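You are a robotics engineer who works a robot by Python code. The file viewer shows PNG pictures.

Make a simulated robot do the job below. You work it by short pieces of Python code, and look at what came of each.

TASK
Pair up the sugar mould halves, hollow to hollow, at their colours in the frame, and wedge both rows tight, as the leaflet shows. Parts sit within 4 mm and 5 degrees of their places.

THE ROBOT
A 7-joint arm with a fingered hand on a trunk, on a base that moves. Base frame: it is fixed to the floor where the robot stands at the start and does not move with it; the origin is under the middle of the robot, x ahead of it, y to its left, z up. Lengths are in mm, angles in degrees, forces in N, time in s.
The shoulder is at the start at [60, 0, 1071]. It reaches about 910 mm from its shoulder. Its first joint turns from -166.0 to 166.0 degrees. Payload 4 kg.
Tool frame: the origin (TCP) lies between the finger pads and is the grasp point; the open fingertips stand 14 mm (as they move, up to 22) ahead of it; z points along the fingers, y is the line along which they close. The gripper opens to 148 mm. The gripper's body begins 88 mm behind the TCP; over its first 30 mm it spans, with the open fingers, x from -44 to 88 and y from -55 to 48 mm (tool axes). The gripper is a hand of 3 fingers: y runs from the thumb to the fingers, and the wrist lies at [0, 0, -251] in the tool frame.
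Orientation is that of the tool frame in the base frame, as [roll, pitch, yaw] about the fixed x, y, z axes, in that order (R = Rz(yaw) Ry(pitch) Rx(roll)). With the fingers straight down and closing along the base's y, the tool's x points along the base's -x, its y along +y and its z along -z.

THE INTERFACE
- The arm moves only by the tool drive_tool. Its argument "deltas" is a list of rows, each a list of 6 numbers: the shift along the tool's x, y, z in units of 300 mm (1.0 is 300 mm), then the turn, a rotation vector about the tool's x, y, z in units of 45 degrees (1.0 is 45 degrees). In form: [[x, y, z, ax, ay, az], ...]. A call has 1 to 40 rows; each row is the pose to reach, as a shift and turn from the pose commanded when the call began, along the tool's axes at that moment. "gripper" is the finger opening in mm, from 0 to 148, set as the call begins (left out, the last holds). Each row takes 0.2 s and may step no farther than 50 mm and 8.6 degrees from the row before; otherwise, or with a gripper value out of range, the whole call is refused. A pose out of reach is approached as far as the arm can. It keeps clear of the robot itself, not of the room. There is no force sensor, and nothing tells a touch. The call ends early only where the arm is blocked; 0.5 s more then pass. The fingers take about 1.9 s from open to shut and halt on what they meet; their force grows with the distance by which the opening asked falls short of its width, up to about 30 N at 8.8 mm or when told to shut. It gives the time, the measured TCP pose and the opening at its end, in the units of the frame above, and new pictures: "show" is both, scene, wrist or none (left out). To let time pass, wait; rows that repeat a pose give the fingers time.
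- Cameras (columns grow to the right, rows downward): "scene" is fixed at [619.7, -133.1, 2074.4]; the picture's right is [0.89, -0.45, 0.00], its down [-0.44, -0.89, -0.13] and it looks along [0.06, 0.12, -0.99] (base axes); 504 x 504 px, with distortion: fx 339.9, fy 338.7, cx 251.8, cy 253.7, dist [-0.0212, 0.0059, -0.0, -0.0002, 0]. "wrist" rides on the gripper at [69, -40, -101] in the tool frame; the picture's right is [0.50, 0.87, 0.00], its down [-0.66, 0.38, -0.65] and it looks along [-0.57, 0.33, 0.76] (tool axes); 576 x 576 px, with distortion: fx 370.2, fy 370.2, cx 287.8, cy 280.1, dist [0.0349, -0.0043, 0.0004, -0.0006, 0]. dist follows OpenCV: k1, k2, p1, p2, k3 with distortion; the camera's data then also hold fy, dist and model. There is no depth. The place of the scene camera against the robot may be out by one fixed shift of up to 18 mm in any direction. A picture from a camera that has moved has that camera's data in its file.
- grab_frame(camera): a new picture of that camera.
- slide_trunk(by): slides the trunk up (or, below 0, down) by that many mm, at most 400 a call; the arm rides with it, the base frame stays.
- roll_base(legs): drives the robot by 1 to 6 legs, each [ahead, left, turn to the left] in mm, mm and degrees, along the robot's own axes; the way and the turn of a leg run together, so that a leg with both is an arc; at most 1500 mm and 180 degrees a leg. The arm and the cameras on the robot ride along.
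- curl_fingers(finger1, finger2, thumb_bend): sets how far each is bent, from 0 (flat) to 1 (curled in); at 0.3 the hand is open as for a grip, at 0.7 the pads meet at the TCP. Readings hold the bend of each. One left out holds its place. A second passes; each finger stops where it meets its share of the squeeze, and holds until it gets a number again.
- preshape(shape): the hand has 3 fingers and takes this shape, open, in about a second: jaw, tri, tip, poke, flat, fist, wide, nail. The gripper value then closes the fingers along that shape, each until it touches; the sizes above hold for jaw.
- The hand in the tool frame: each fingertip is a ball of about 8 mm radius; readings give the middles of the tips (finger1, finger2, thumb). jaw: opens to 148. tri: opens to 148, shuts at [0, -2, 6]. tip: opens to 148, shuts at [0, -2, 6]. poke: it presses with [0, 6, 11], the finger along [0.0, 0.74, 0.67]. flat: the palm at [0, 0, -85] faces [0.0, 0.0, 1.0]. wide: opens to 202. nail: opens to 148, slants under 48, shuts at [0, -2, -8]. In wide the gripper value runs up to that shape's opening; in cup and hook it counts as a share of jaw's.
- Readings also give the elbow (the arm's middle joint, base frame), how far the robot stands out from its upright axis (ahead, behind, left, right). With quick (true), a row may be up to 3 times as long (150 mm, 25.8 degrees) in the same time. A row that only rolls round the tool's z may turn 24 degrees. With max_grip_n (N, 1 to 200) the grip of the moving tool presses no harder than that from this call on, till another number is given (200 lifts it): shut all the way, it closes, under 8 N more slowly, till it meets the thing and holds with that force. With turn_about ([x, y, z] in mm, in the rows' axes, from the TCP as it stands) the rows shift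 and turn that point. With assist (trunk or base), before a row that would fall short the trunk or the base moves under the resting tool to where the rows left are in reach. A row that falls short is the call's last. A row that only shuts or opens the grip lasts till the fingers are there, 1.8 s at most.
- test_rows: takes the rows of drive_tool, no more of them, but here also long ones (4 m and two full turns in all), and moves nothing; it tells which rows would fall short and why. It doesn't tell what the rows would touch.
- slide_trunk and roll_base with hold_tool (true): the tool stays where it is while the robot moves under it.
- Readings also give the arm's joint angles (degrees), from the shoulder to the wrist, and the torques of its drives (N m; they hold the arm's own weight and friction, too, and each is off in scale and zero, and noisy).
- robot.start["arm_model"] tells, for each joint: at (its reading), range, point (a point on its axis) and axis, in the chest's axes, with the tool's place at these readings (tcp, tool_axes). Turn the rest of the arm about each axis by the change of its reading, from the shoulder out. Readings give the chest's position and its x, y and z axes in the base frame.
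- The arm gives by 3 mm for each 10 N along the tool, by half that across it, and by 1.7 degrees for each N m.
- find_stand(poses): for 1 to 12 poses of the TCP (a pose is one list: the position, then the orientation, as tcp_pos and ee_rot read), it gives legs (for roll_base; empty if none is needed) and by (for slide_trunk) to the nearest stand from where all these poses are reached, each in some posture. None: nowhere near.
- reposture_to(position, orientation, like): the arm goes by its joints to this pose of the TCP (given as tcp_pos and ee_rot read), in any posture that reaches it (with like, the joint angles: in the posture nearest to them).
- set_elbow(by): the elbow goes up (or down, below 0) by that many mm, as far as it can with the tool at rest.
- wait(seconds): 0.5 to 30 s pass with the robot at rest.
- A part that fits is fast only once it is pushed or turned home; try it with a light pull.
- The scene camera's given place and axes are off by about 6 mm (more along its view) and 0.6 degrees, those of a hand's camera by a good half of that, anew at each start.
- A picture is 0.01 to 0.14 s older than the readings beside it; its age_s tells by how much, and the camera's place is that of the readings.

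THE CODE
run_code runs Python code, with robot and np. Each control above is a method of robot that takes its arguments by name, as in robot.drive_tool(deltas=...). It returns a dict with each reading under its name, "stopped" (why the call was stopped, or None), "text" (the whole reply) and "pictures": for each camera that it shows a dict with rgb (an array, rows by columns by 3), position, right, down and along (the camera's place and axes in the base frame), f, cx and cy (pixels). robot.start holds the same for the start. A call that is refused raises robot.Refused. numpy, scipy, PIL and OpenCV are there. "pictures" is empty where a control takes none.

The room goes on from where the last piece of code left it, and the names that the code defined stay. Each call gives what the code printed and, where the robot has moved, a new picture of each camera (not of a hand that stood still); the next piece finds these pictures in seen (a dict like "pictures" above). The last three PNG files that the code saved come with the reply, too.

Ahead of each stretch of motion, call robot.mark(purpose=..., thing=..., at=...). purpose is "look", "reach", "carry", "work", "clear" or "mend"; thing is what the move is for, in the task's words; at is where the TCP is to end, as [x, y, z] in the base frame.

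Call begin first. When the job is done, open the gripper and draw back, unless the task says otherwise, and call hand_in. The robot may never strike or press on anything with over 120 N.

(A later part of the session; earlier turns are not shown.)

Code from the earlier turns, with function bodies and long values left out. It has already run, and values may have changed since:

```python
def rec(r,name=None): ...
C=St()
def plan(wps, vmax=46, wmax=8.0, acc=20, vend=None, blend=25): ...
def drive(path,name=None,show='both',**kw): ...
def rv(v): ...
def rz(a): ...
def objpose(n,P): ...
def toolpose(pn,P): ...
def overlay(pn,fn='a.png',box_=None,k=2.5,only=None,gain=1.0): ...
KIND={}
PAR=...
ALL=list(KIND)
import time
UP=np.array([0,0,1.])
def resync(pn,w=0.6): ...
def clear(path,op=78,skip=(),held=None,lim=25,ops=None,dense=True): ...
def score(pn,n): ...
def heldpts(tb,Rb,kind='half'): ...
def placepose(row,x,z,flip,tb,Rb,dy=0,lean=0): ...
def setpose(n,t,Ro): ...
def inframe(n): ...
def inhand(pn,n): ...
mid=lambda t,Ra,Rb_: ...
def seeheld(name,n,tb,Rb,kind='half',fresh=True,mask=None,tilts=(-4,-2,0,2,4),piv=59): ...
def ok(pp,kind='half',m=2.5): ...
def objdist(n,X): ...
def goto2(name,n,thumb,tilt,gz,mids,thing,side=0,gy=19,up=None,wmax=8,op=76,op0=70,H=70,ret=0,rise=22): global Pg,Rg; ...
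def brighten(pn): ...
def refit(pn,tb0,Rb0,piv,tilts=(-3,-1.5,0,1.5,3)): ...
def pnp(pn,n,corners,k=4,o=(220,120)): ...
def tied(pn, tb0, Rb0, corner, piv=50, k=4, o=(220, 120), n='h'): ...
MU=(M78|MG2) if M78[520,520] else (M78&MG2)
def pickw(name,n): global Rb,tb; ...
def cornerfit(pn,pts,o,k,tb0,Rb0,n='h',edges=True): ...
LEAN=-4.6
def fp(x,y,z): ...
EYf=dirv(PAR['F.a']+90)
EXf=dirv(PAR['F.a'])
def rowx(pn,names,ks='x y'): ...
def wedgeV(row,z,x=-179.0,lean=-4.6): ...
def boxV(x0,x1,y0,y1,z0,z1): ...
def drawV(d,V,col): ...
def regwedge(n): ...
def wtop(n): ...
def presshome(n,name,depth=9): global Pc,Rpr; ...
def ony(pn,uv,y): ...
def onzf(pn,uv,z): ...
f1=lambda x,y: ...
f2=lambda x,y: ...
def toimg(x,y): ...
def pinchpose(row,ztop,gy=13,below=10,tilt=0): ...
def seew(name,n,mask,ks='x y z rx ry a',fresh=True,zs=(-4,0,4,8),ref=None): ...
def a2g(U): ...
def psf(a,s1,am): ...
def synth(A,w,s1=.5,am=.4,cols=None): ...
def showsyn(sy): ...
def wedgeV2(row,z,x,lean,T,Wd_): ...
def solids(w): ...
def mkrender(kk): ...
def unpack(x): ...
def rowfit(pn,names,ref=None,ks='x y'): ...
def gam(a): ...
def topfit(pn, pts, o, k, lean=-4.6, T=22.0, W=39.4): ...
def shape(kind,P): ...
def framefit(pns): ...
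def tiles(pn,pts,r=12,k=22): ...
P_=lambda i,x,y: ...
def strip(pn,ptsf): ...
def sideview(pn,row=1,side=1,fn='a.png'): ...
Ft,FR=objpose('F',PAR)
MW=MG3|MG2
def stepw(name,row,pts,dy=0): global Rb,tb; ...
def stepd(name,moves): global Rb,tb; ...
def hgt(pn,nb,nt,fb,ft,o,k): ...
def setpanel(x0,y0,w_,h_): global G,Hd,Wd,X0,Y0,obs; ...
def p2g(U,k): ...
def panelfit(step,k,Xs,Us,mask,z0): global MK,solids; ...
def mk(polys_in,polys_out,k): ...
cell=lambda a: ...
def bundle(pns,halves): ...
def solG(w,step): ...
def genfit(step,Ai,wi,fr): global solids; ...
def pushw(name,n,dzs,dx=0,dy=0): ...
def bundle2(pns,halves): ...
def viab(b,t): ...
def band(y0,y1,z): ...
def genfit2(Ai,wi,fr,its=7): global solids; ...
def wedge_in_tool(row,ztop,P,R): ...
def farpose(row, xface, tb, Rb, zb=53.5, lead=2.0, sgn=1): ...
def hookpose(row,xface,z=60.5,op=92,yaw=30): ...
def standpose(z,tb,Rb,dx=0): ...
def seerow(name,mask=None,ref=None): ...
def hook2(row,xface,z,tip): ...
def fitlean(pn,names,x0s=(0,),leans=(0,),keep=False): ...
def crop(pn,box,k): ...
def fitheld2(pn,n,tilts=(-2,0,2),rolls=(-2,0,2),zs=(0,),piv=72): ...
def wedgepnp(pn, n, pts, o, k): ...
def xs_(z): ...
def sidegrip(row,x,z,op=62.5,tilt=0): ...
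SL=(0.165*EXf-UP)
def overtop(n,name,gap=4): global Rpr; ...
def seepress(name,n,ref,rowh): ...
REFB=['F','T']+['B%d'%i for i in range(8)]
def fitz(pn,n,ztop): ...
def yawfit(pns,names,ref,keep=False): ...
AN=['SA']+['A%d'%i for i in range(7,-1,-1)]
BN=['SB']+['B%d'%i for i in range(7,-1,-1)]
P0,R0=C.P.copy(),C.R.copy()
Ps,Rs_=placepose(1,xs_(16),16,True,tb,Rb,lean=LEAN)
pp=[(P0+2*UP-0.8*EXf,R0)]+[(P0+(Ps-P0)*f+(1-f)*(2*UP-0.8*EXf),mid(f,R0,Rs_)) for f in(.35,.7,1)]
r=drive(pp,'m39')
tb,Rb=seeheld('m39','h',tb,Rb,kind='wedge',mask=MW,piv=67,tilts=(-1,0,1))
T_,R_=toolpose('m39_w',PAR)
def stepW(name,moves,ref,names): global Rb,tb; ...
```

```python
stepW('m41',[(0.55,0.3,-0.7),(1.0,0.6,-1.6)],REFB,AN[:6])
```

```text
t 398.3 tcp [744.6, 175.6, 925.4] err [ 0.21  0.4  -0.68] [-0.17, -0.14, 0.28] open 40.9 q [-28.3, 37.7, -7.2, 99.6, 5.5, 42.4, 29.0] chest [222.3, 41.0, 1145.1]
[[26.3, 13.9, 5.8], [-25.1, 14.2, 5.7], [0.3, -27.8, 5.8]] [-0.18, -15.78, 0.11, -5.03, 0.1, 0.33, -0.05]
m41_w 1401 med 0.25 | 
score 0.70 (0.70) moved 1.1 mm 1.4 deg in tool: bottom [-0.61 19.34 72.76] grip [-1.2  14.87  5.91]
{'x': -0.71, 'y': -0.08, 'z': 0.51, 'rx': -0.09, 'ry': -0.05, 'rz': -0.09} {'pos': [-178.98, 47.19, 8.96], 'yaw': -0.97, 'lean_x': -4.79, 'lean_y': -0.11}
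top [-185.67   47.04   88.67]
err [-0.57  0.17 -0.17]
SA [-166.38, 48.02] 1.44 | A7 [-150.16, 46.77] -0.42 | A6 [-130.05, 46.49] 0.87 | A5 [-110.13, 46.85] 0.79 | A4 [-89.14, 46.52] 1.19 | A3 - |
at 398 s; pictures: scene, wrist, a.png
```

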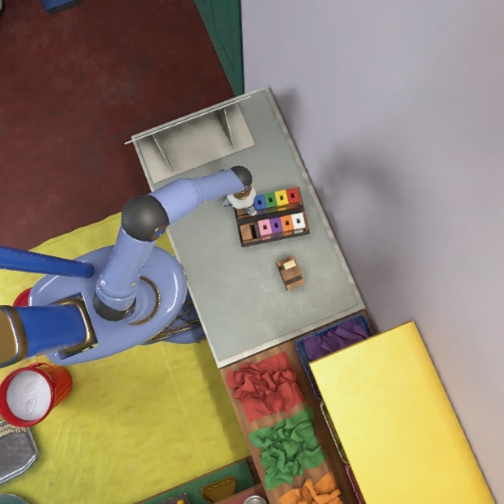

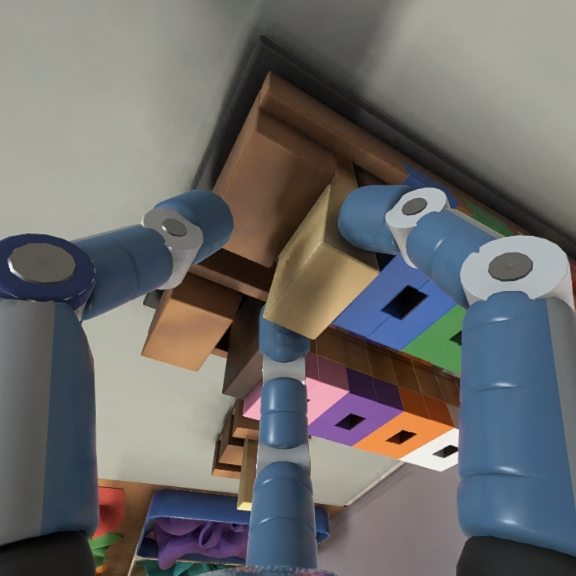

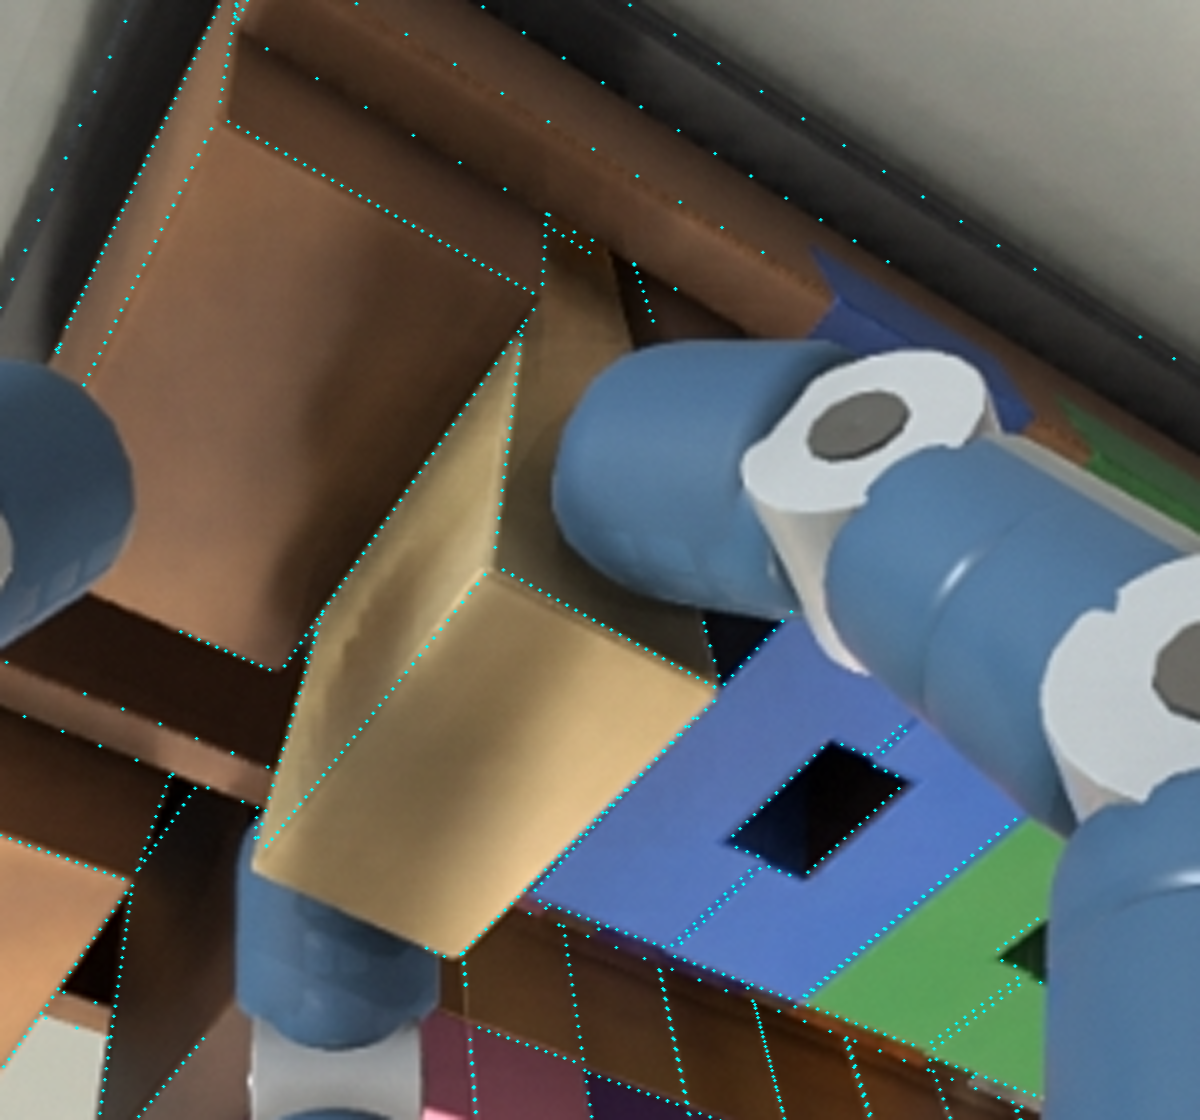

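```python
regwedge('WA');t,Ro=objpose('WA',PAR);setpose('WA',t+2.5*SL,Ro)
for n in AN:
    i=AN.index(n);d=inframe(n);flip=(FR.T@objpose(n,PAR)[1])[0,0]<0
    setpose(n,Ft+FR@[-167 if n=='SA' else -10-20*int(n[1]),d['pos'][1],0],FR@rz(180*flip))
resync('m41_w',0.5)
P0,R0=C.P.copy(),C.R.copy()
Pq,Rq=sidegrip(-1,-12.5,41,tilt=3);Pq=Pq-0.5*EYf
pp=[(P0-1*EXf,R0),(P0-2*EXf+2*UP,R0),(P0-2*EXf+12*UP,R0)]
sv=(C.P,C.R);C.P,C.R=pp[-1]
pp+=plan([(P0+36*UP,R0),(Pq+58*UP,Rq),(Pq+42*UP,Rq)],acc=20,vend=12,vmax=44,blend=14)
C.P,C.R=sv
cl=clear(pp[2:],76,lim=15,dense=False);print(len(pp),cl)
assert min([v[0] for v in cl.values()]+[9])>4
robot.mark(purpose='mend',thing='white row of mould halves (ease it back)',at=Pq.round().tolist())
r=drive(pp,'m42',gripper=78);print(r['fingertips'],r['bend']);time.sleep(0.3)
seerow('m42');resync('m42_w',0.7)
T_,R_=toolpose('m42_w',PAR);print('tips in frame',(T_+np.array(r['fingertips'])@R_.T-Ft)@FR)
overlay('m42_w',k=2)
yawfit(['m42_w'],BN,['F','T']);yawfit(['m42_w'],AN,['F','T'])
```

```text
cmd error [-0.51  0.32 -0.17] [-0.26, -0.2, 0.19]
14 {'B0': (10.0, 'th', 11), 'B1': (10.4, 'f2', 11), 'WA': (9.8, 'f2', 0)}
t 401.5 tcp [915.9, 27.5, 934.1] err [-1.   -0.28 -0.46] [0.41, 0.0, -0.14] open 77.3 q [-13.4, 61.8, -19.6, 52.6, 18.6, 65.3, 66.8] chest [222.4, 41.0, 1145.1]
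[[40.2, 22.9, 5.1], [-40.1, 24.8, 5.8], [0.1, -46.6, 5.4]] [0.49, 0.49, 0.49]
m42_w 1705 med 0.29 | 
cmd error [ 0.06  0.41 -0.08] [0.33, 0.03, -0.08]
tips in frame [[ 53.19 -46.84  87.17]
 [-15.33 -88.53  82.8 ]
 [-16.13  -6.59  83.6 ]]
SB - | B7 [-150.12, -46.36] -0.56 | B6 [-130.45, -46.58] 0.26 | B5 [-110.42, -47.49] 0.02 | B4 [-90.63, -47.74] 0.33 | B3 [-70.63, -47.92] 0.19 | B2 [-50.5, -47.43] 0.21 | B1 [-30.49, -47.91] 0.27 | B0 [-10.16, -47.61] 0.16 | 
SA - | A7 - | A6 - | A5 - | A4 [-92.07, 46.52] -0.09 | A3 [-69.63, 46.97] -0.28 | A2 [-50.29, 47.39] -0.38 | A1 [-30.29, 46.3] 0.0 | A0 [-10.59, 46.37] 0.39 |
at 402 s; pictures: scene, wrist, a.png
```

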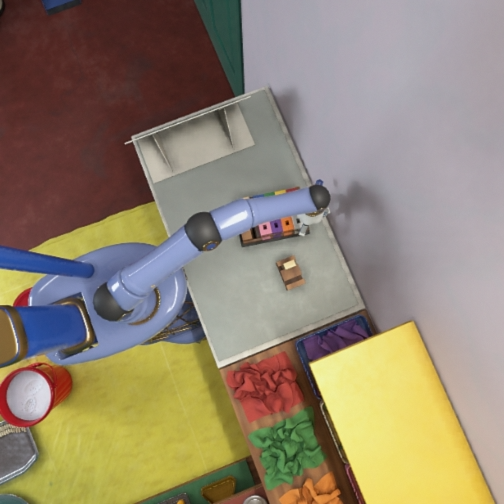

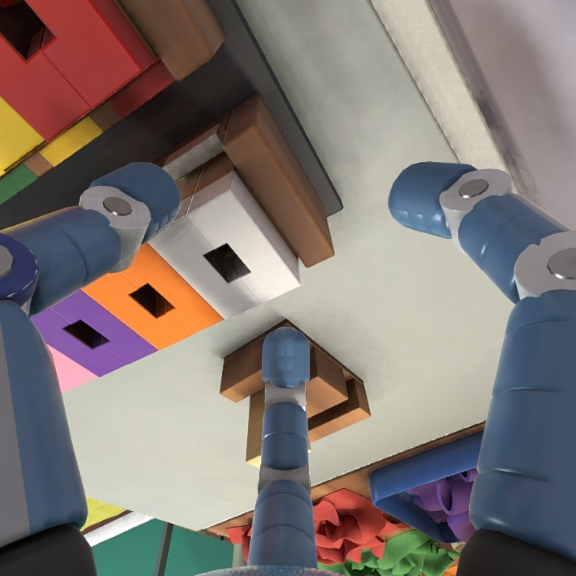

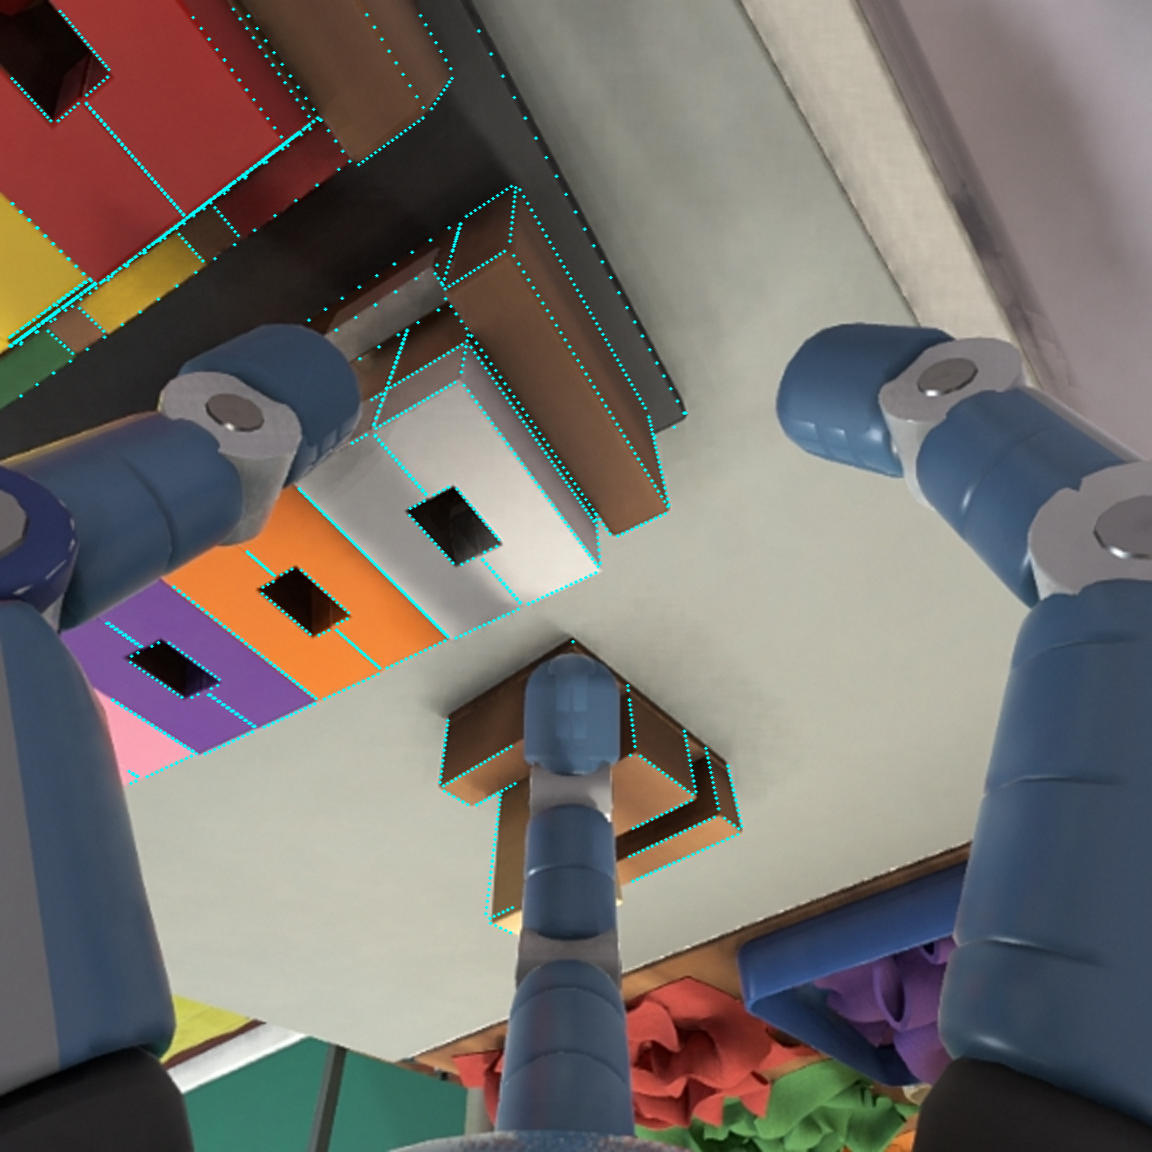

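```python
yawfit(['m42_w'],BN[2:],['F','T'],keep=True)
pp=plan([(Pq+30*UP,Rq),(Pq,Rq)],acc=10,vend=6,vmax=16,blend=6)
r=drive(pp,'m43');time.sleep(0.3)
seerow('m43');resync('m43_w',1.0)
T_,R_=toolpose('m43_w',PAR);tips=(T_+np.array(r['fingertips'])@R_.T-Ft)@FR;print('tips in frame',tips)
assert abs(tips[1:,1].mean()+47.5)<1.5 and abs(tips[1:,0].mean()+16.5)<2.5 and tips[1:,2].min()>38.5
r=robot.curl_fingers(finger2=0.545,thumb_bend=0.545);rec(r);print(r['bend'],r['fingertips'],r['tcp_pos'],C.P,r['joint torques'])
time.sleep(0.2);seerow('m44',ref=['F','T']+['A%d'%i for i in range(8)])
T_,R_=toolpose('m44_w',PAR);print('tips in frame',(T_+np.array(r['fingertips'])@R_.T-Ft)@FR)
overlay('m44_w',k=2)
yawfit(['m43_w'],BN[5:],['F','T']);yawfit(['m44_w'],BN[5:],['F','T'])
```

```text
B6 [-130.45, -46.58] 0.26 | B5 [-110.42, -47.49] 0.02 | B4 [-90.63, -47.74] 0.33 | B3 [-70.63, -47.92] 0.19 | B2 [-50.5, -47.43] 0.21 | B1 [-30.49, -47.91] 0.27 | B0 [-10.16, -47.61] 0.16 | 
t 402.8 tcp [916.4, 28.3, 893.0] err [-0.5   0.52  0.44] [-0.07, 0.29, 0.04] open 77.3 q [-13.5, 65.5, -19.1, 52.9, 18.8, 61.6, 66.9] chest [222.3, 41.0, 1145.1]
m43_w 1412 med 0.24 | 
cmd error [-0.03  0.71  0.61] [-0.06, 0.18, -0.04]
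tips in frame [[ 53.02 -46.57  45.83]
 [-15.48 -88.33  41.8 ]
 [-16.33  -6.39  42.01]]
[0.49, 0.54, 0.54] [[40.2, 22.9, 5.1], [-32.0, 19.4, 5.6], [0.3, -37.3, 5.9]] [916.2, 27.9, 893.3] [916.87  28.49 893.17] [-0.26, -22.04, -1.27, -6.28, 0.13, -0.07, 0.0]
m44_w 651 med 0.27 | 
tips in frame [[ 53.06 -46.92  45.72]
 [-11.14 -79.96  42.14]
 [-11.45 -14.71  41.65]]
B3 [-70.5, -47.81] 0.04 | B2 [-50.47, -47.42] -0.02 | B1 [-30.38, -47.51] -0.44 | B0 [-9.94, -47.51] 0.26 | 
B3 [-70.55, -47.91] -0.08 | B2 [-50.53, -47.53] 0.03 | B1 [-30.55, -47.79] 0.05 | B0 [-9.85, -47.5] 0.22 |
at 404 s; pictures: scene, wrist, a.png
```

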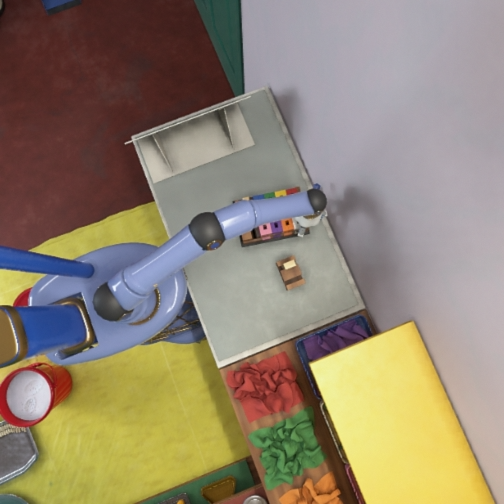

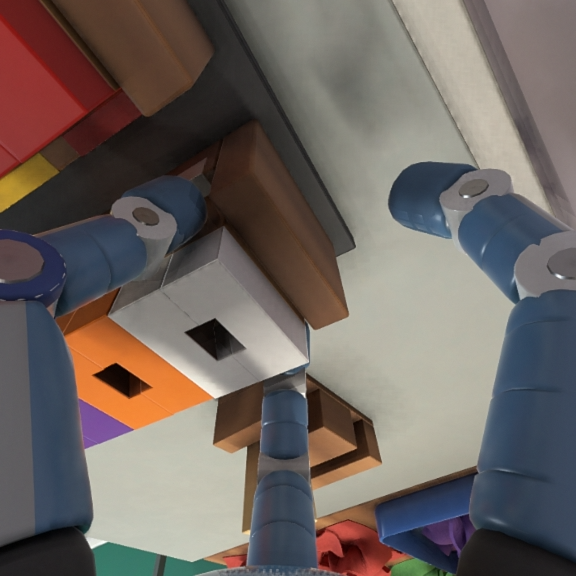

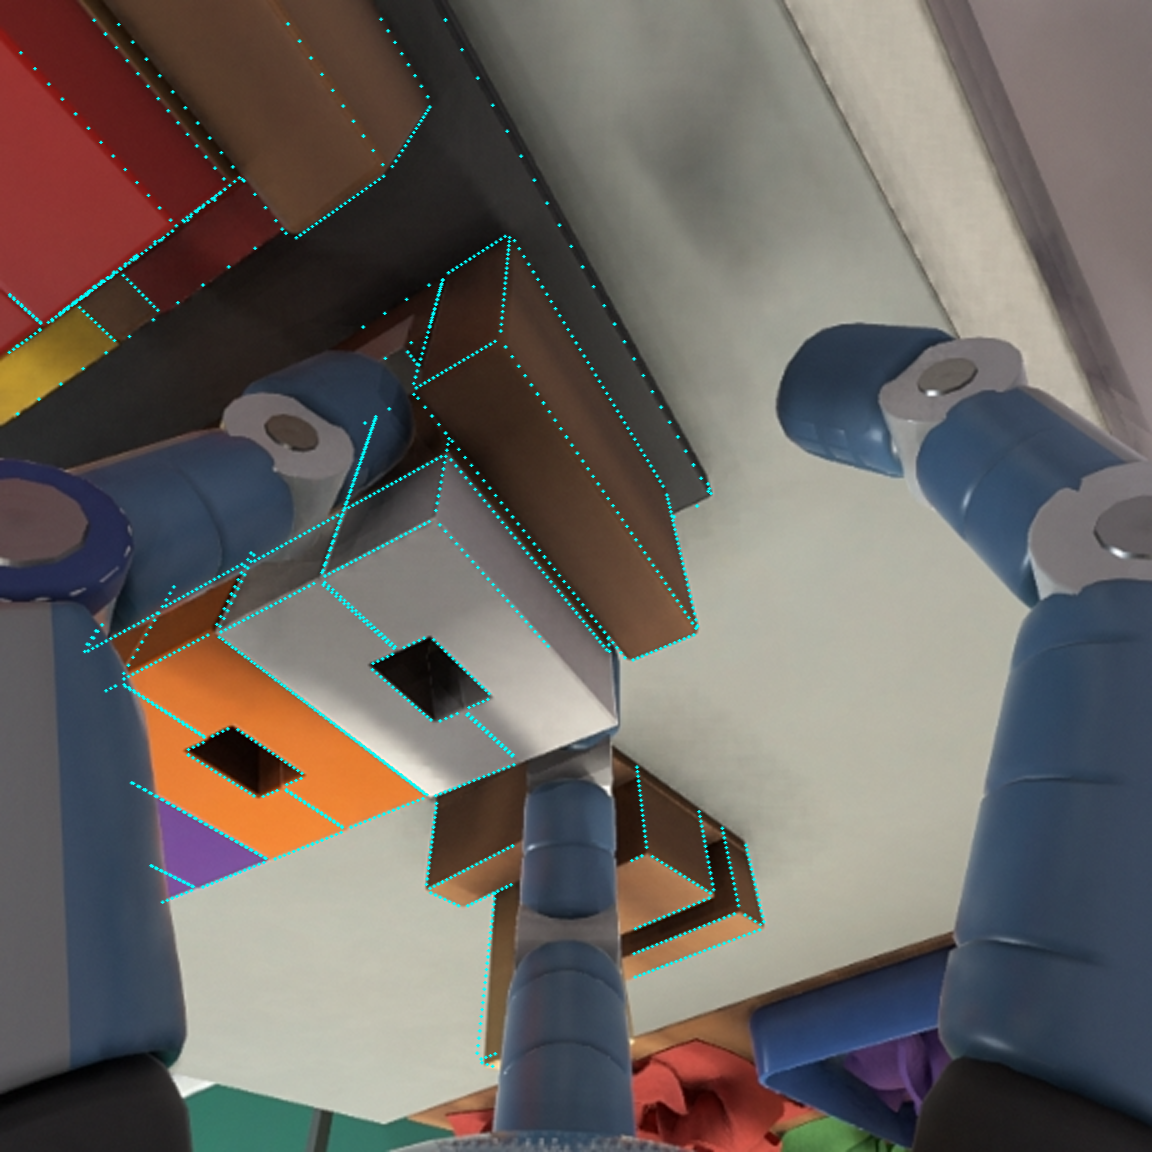

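```python
P0,R0=C.P.copy(),C.R.copy()
r=drive([(P0-d*EXf-min(d,4)*0.22*UP,R0) for d in(1,2,3,4,5)],'m45');print(r['fingertips'],r['joint torques'])
time.sleep(0.3);seerow('m45',ref=['F','T']+['A%d'%i for i in range(8)])
T_,R_=toolpose('m45_w',PAR);print('tips in frame',(T_+np.array(r['fingertips'])@R_.T-Ft)@FR)
YB={n:inframe(n)['pos'][1] for n in AN+BN};FL={n:bool((FR.T@objpose(n,PAR)[1])[0,0]<0) for n in AN+BN}
def setstack(names,sh,ln,yw):
    for n in names:
        x=-167 if n[0]=='S' else -10-20*int(n[1])
        setpose(n,Ft+FR@[x+sh,YB[n],abs(np.radians(ln))*10],FR@rz(yw)@rv([0,ln,0])@rz(180*FL[n]))
def stackfit(pn,names,starts,show=True):
    from scipy.optimize import minimize
    def f(x): setstack(names,*x);return -np.mean([score(pn,n) for n in names])
    best=None
    for s in starts:
        o=minimize(f,s,method='Nelder-Mead',options=dict(initial_simplex=np.array(s)+np.vstack([np.zeros(3),np.diag([.6,.5,.5])]),xatol=.03,fatol=.001,maxfev=90))
        if best is None or o.fun<best.fun: best=o
    f(best.x);print(pn,'shift, lean, skew',best.x,'score %.2f'%-best.fun);return best.x
t_=time.time();setstack(BN,0,0,0);print(score('m45_w','B1'),time.time()-t_)
```

```text
t 405.2 tcp [913.7, 29.0, 891.5] err [ 1.65 -0.83 -0.79] [0.01, 0.02, 0.08] open 58.2 q [-13.7, 64.6, -19.0, 54.9, 18.9, 60.4, 66.6] chest [222.5, 41.1, 1145.1]
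[[40.2, 22.9, 5.1], [-31.9, 19.3, 4.4], [0.3, -37.3, 5.9]] [0.33, -20.71, -1.62, -4.78, -0.22, 0.54, -0.08]
m45_w 814 med 0.27 | 
tips in frame [[ 49.59 -47.44  44.52]
 [-14.64 -80.31  42.08]
 [-14.92 -15.19  40.49]]
0.1355879831237497 0.044734954833984375
at 405 s; pictures: scene, wrist
```

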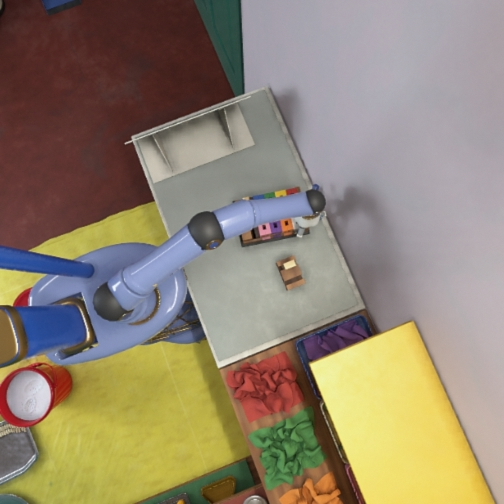

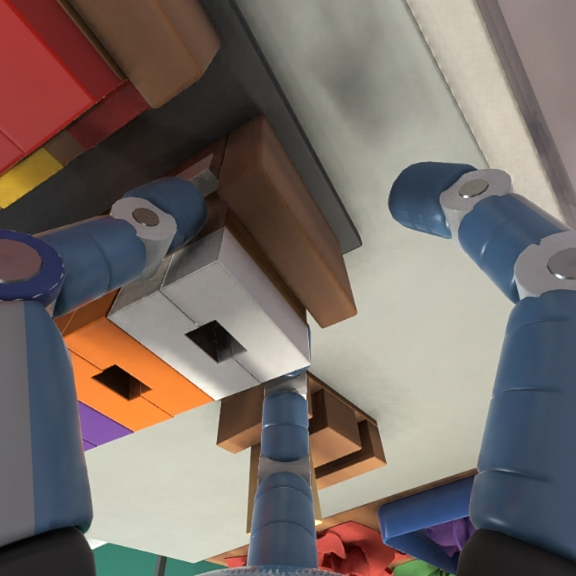

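```python
G4=['B0','B1','B2','B3']
stackfit('m44_w',G4,[(-0.3,0,0)])
x=stackfit('m45_w',G4,[(-2.6,0,0),(-1.8,-0.8,0.5),(-1,-1.5,0),(-2.5,-0.8,0),(-1.8,-0.8,-0.5)])
setstack(BN,*x);overlay('m45_w',k=3,box_=(40,80,420,460))
```

```text
m44_w shift, lean, skew [-0.66  0.3   0.18] score 0.48
m45_w shift, lean, skew [-3.38  0.32  0.1 ] score 0.58
at 405 s; pictures: a.png
```

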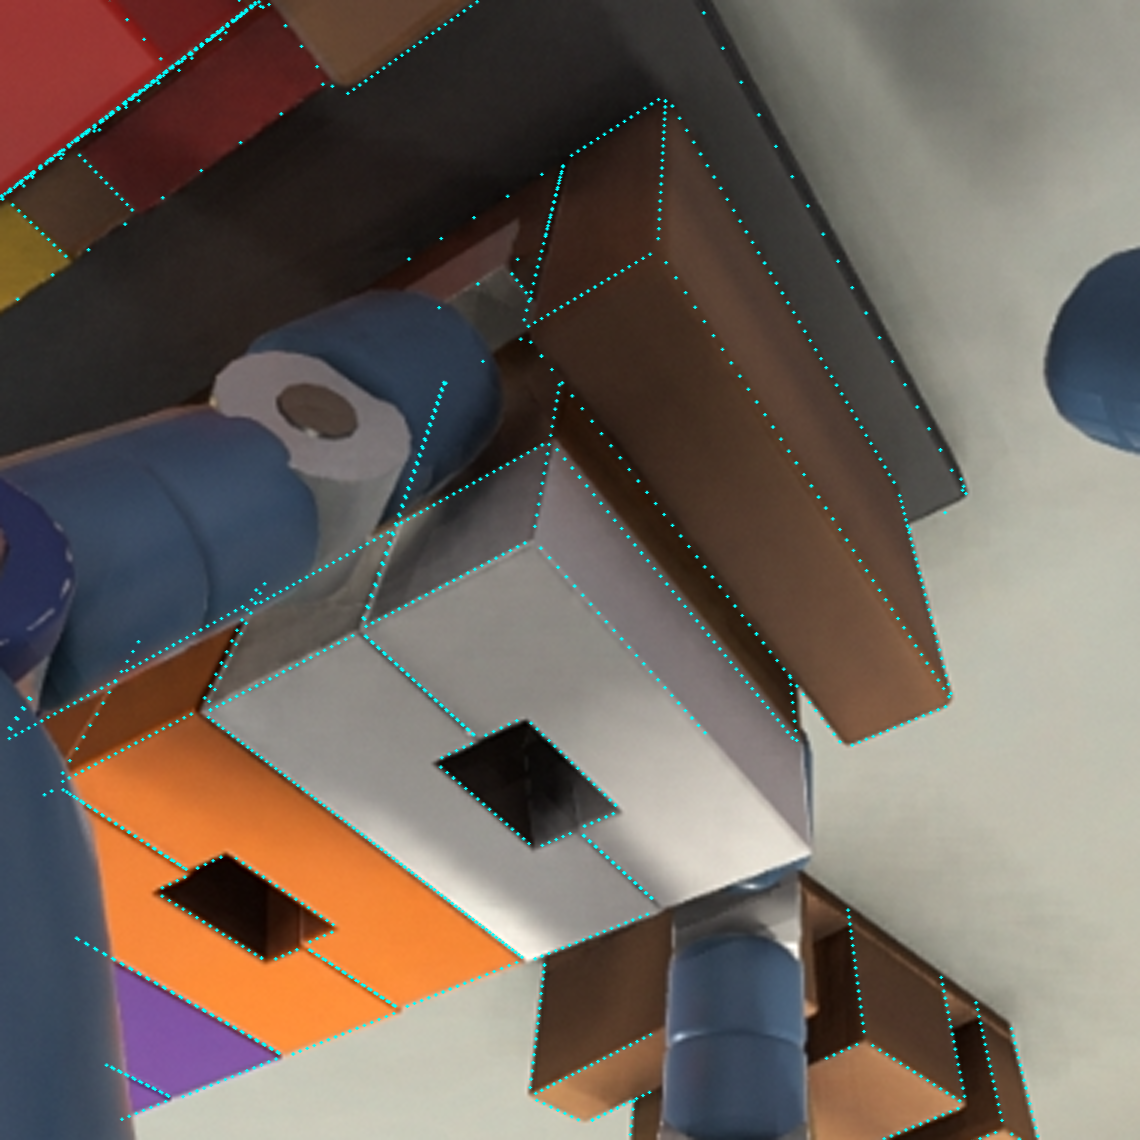

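```python
setstack(BN,-2.9,0,0)
P0,R0=C.P.copy(),C.R.copy()
Pg,Rg=pinchpose(1,86,below=12,gy=14)
pp=[(P0+0.8*EXf,R0),(P0+1.5*EXf+1*UP,R0),(P0+5*UP+2*EXf,R0),(P0+18*UP+2*EXf,R0)]
sv=(C.P,C.R);C.P,C.R=pp[-1]
pp+=plan([(P0+62*UP,R0),(Pg+38*UP,Rg),(Pg,Rg)],acc=22,vend=9,vmax=44,blend=20)
C.P,C.R=sv
cl=clear(pp[2:],76,lim=12,dense=False);print(len(pp),cl)
robot.mark(purpose='mend',thing='wedge (from the red row to the white row)',at=Pg.round().tolist())
r=drive(pp,'m46',gripper=76);print(r['fingertips'],r['bend'])
time.sleep(0.3)
REFA=['F','T']+['A%d'%i for i in range(8)]
seew('m46','WA',MU,zs=(-1.5,0,1.5),ref=REFA);resync('m46_w',1.0);print('top',FR.T@(wtop('WA')-Ft))
t_,R_=inhand('m46_w','WA');print('grip',t_+R_@[0,0,68])
yawfit(['m46_w'],BN,REFA);yawfit(['m46_w'],AN[:5],['F','T'])
overlay('m46_w',k=2)
```

```text
16 {'F': (9.5, 'th', 0), 'A0': (6.4, 'th', 0), 'A1': (5.2, 'th', 0), 'A2': (10.5, 'th', 0), 'B0': (4.1, 'f2', 0), 'B1': (4.3, 'f2', 0), 'SA': (11.2, 'f1', 13), 'WA': (10.9, 'f2', 12)}
t 409.6 tcp [744.0, 173.8, 923.0] err [-0.61 -0.06 -1.54] [0.0, 0.0, 0.18] open 75.4 q [-26.6, 38.1, -5.9, 99.5, 5.4, 42.6, 27.9] chest [222.3, 41.0, 1145.1]
[[40.2, 22.9, 5.1], [-41.0, 23.3, 5.9], [0.2, -46.4, 5.9]] [0.49, 0.5, 0.5]
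WA 0.68 {'pos': [-179.69, 49.6, 9.36], 'yaw': -0.74, 'lean_x': -4.48, 'lean_y': -1.97} top 89.07 seen tcp [742.74 173.19 922.7 ] cmd [744.61 173.86 924.54]
cmd error [-1.87 -0.66 -1.85] [-0.05, -0.06, 0.26]
top [-185.95   46.84   89.07]
grip [ 1.35 15.03  1.06]
SB [-168.33, -47.23] -0.75 | B7 [-151.42, -46.61] 0.06 | B6 [-131.11, -46.3] 0.6 | B5 [-111.2, -47.27] -0.04 | B4 [-91.28, -47.62] 0.31 | B3 [-71.28, -47.73] 0.31 | B2 [-51.38, -47.32] 1.57 | B1 [-31.23, -47.32] 0.52 | B0 [-11.14, -48.23] 1.88 | 
SA - | A7 [-150.17, 46.64] -0.21 | A6 [-129.85, 46.33] 0.67 | A5 [-109.9, 46.63] 0.57 | A4 [-89.67, 46.31] 0.54 |
at 410 s; pictures: scene, wrist, a.png
```

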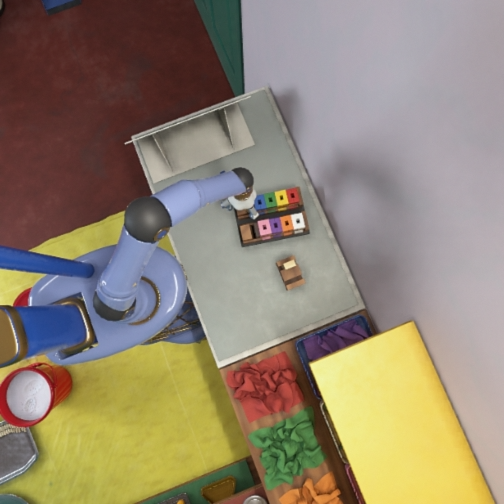

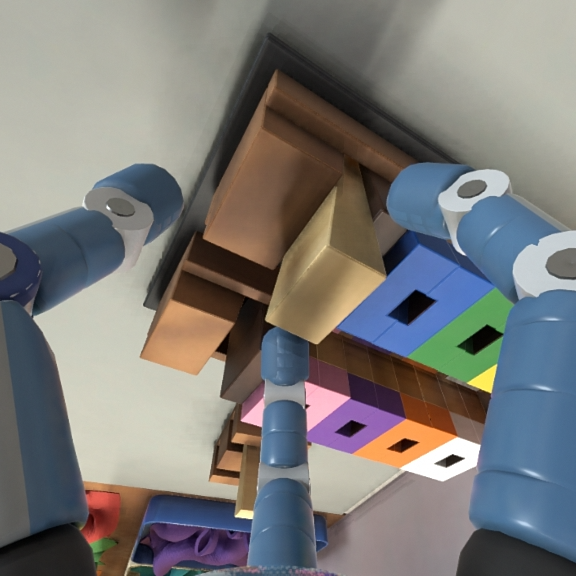

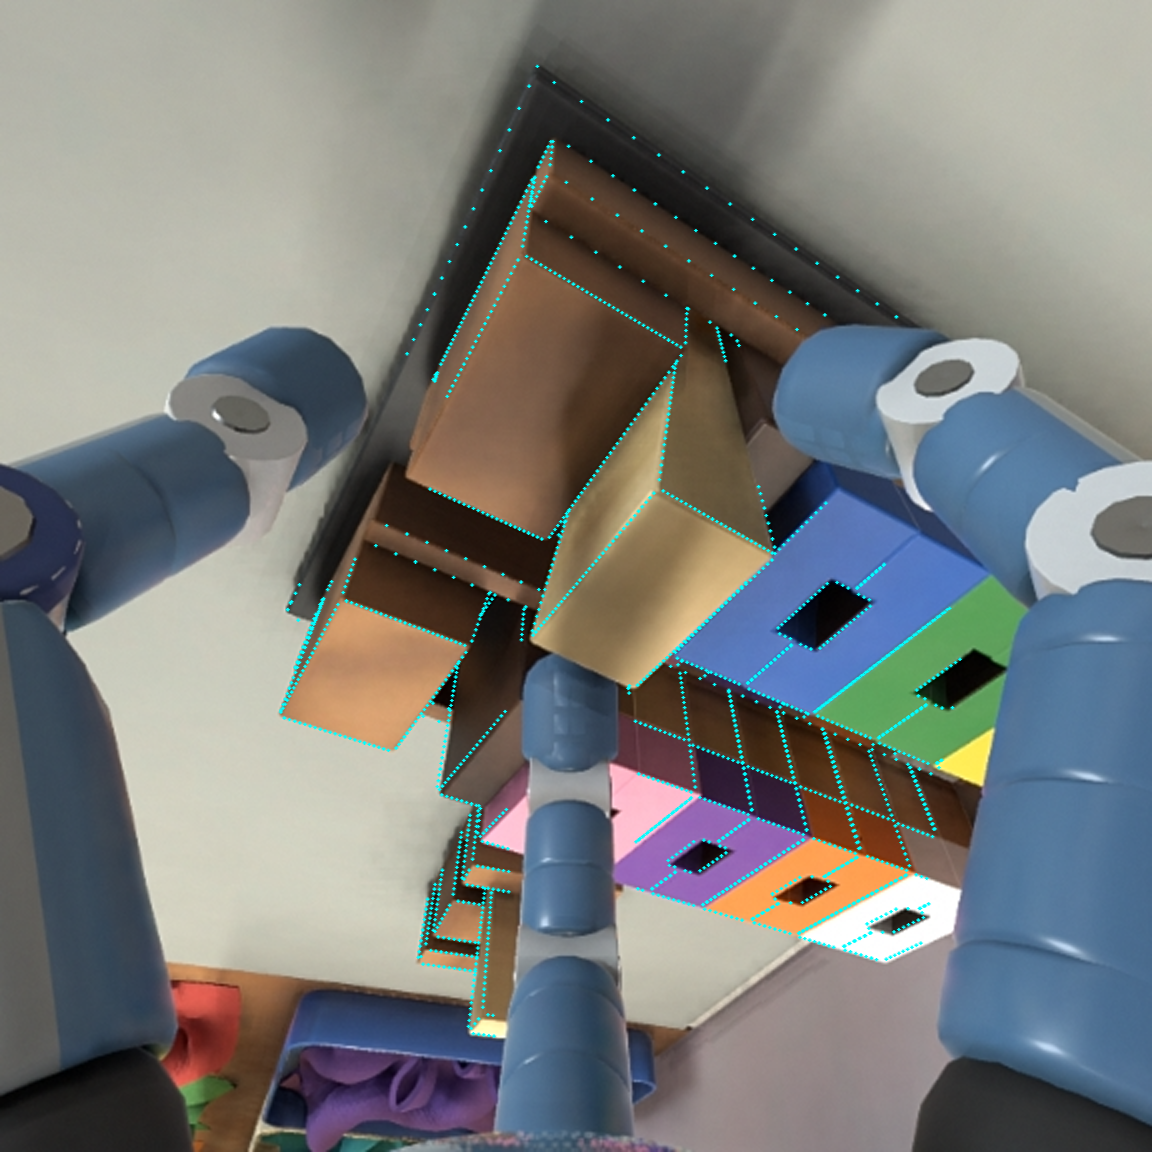

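```python
setstack(BN,-1.3,0,0.1)
r=drive([(C.P+0.8*EYf+1.5*UP+0.3*EXf,C.R),(C.P+1.3*EYf+3.5*UP+0.5*EXf,C.R)],gripper=58)
r=drive([(C.P,C.R)],gripper=42,max_grip_n=10);print(r['fingertips'],r['bend'],r['joint torques']);time.sleep(0.5)
seew('m47','WA',MW,zs=(-1.5,0,1.5),ref=REFA);print('top',FR.T@(wtop('WA')-Ft))
tb,Rb=inhand('m47_w','WA');print('grip',tb+Rb@[0,0,68])
ALL.remove('WA')
stepW('m48',[(-0.15,0,1.5),(-0.3,0,3.2)],REFA,AN[:5])
```

```text
t 410.5 tcp [744.6, 175.8, 927.8] err [1.03 1.49 1.6 ] [-0.05, 0.08, -0.09] open 59.1 q [-26.7, 37.9, -5.9, 98.9, 5.3, 43.4, 28.0] chest [222.3, 41.0, 1145.1]
t 411.6 tcp [746.9, 173.2, 926.3] err [ 3.33 -1.11  0.1 ] [0.02, -0.04, -0.09] open 42.2 q [-26.7, 38.0, -5.9, 98.8, 5.3, 43.3, 28.0] chest [222.7, 41.0, 1145.0]
[[25.4, 13.4, 5.3], [-25.7, 13.1, 4.8], [0.7, -19.8, 2.6]] [0.59, 0.59, 0.61] [-0.72, -16.17, 0.72, -4.32, 0.28, 0.83, -0.05]
WA 0.69 {'pos': [-179.32, 49.49, 9.34], 'yaw': -0.72, 'lean_x': -5.23, 'lean_y': -2.26} top 88.94 seen tcp [745.83 173.7  926.37] cmd [743.57 174.31 926.2 ]
top [-186.62   46.34   88.94]
grip [-0.38 11.65  4.86]
t 412.5 tcp [743.9, 173.4, 929.9] err [ 0.62 -0.99  0.5 ] [0.02, -0.04, -0.09] open 41.6 q [-26.7, 37.4, -6.0, 99.1, 5.3, 43.6, 28.0] chest [222.2, 41.1, 1145.1]
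[[25.8, 15.3, 7.1], [-27.2, 14.8, 7.2], [0.4, -29.0, 5.5]] [-0.07, -16.29, -0.14, -5.49, 0.02, 0.11, 0.01]
m48_w 1393 med 0.22 | 
score 0.65 (0.65) moved 1.5 mm 1.3 deg in tool: bottom [ 2.26 19.01 73.47] grip [-0.47 12.91  6.81]
{'x': -0.15, 'y': 0.19, 'z': -0.01, 'rx': -0.01, 'ry': -0.06, 'rz': 0.04} {'pos': [-179.95, 48.84, 11.93], 'yaw': 0.54, 'lean_x': -5.37, 'lean_y': -2.37}
top [-187.44   45.53   91.51]
err [ 0.67 -0.65  0.49]
SA [-166.52, 48.1] -0.3 | A7 [-149.99, 46.84] 0.4 | A6 [-130.08, 46.59] 0.76 | A5 [-110.13, 46.92] 0.47 | A4 [-88.87, 46.72] 2.02 |
at 412 s; pictures: scene, wrist, a.png
```

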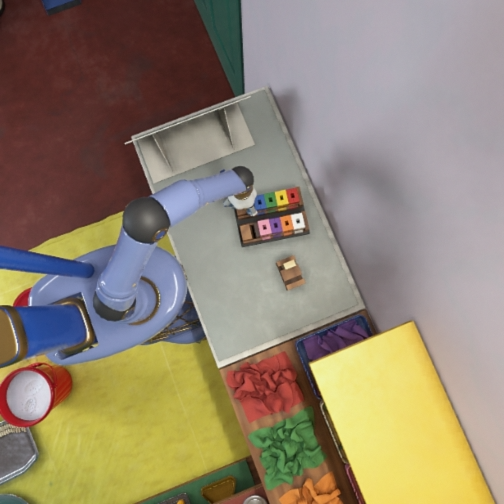

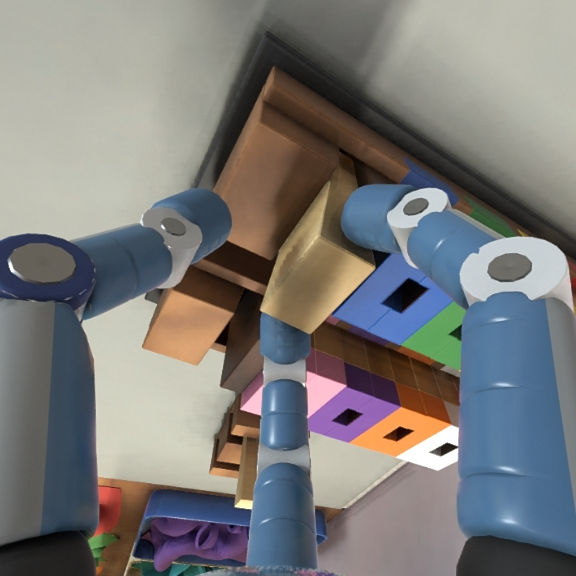

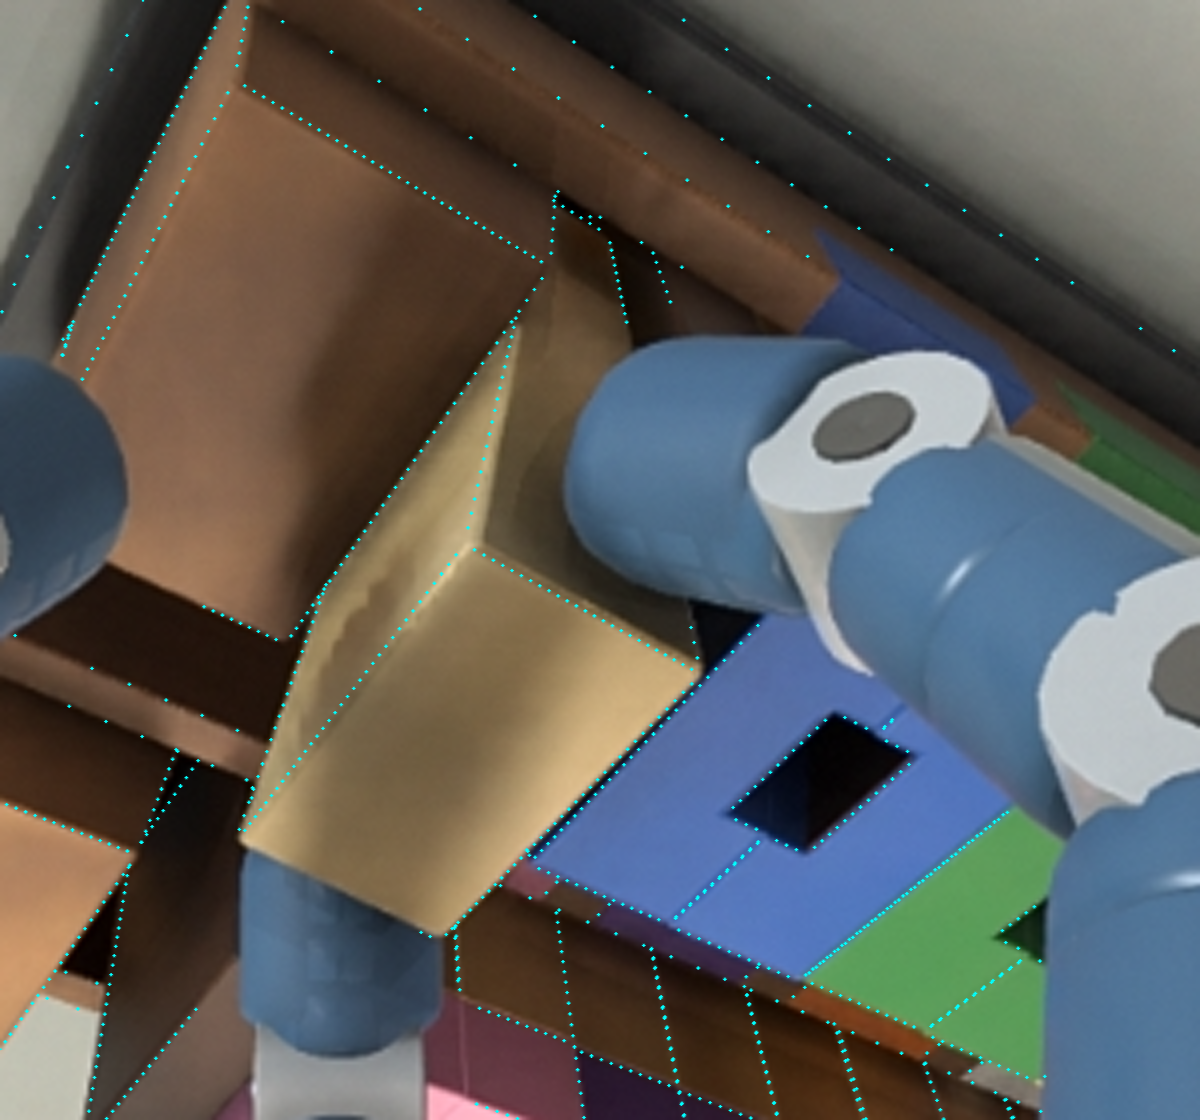

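```python
resync('m48_w',0.5)
P0,R0=C.P.copy(),C.R.copy();ax=-0.1*EXf+UP
Ps,Rs_=placepose(-1,-185,66,True,tb,Rb,lean=-5.5)
pp=plan([(P0+60*ax,R0),(P0+66*ax-4*EXf-30*EYf,mid(.4,R0,Rs_)),(Ps+8*UP-2*EXf,Rs_),(Ps,Rs_)],acc=14,vend=9,vmax=32,blend=10)
cl=clear(pp[2:],48,held=heldpts(tb,Rb,'wedge'),lim=15,dense=False);print(len(pp),cl)
assert min([v[0] for v in cl.values()]+[9])>1.5
robot.mark(purpose='mend',thing='wedge (into the white row)',at=placepose(-1,-181.5,24,True,tb,Rb,lean=LEAN)[0].round().tolist())
r=drive(pp,'m49');print(r['fingertips']);time.sleep(0.4)
tb,Rb=seeheld('m49','h',tb,Rb,kind='wedge',mask=MW,piv=68,tilts=(-3,-1,1,3));resync('m49_w',0.5)
overlay('m49_w',k=4,box_=(200,100,500,380))
```

```text
cmd error [ 0.47 -0.8   0.49] [0.02, -0.1, -0.05]
7 {'SB': (8.4, 'held', 4)}
t 414.4 tcp [715.3, 86.1, 982.8] err [ 1.42  0.31 -1.16] [0.39, 0.28, 0.01] open 41.8 q [-20.6, 26.4, -8.9, 107.5, 2.7, 47.2, 21.3] chest [222.2, 41.0, 1145.1]
[[26.1, 14.1, 6.4], [-26.2, 14.1, 5.8], [0.4, -29.0, 5.5]]
m49_w 903 med 0.34 | 
score 0.69 (0.69) moved 0.4 mm 1.5 deg in tool: bottom [ 1.73 17.65 73.93] grip [-0.38 12.6   6.15]
{'x': -0.47, 'y': -0.15, 'z': -0.49, 'rx': -0.17, 'ry': -0.17, 'rz': 0.03} {'pos': [-185.7, -46.85, 63.85], 'yaw': -1.03, 'lean_x': -4.36, 'lean_y': 0.36}
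cmd error [ 0.95  0.16 -1.65] [0.22, 0.11, 0.04]
at 414 s; pictures: scene, wrist, a.png
```

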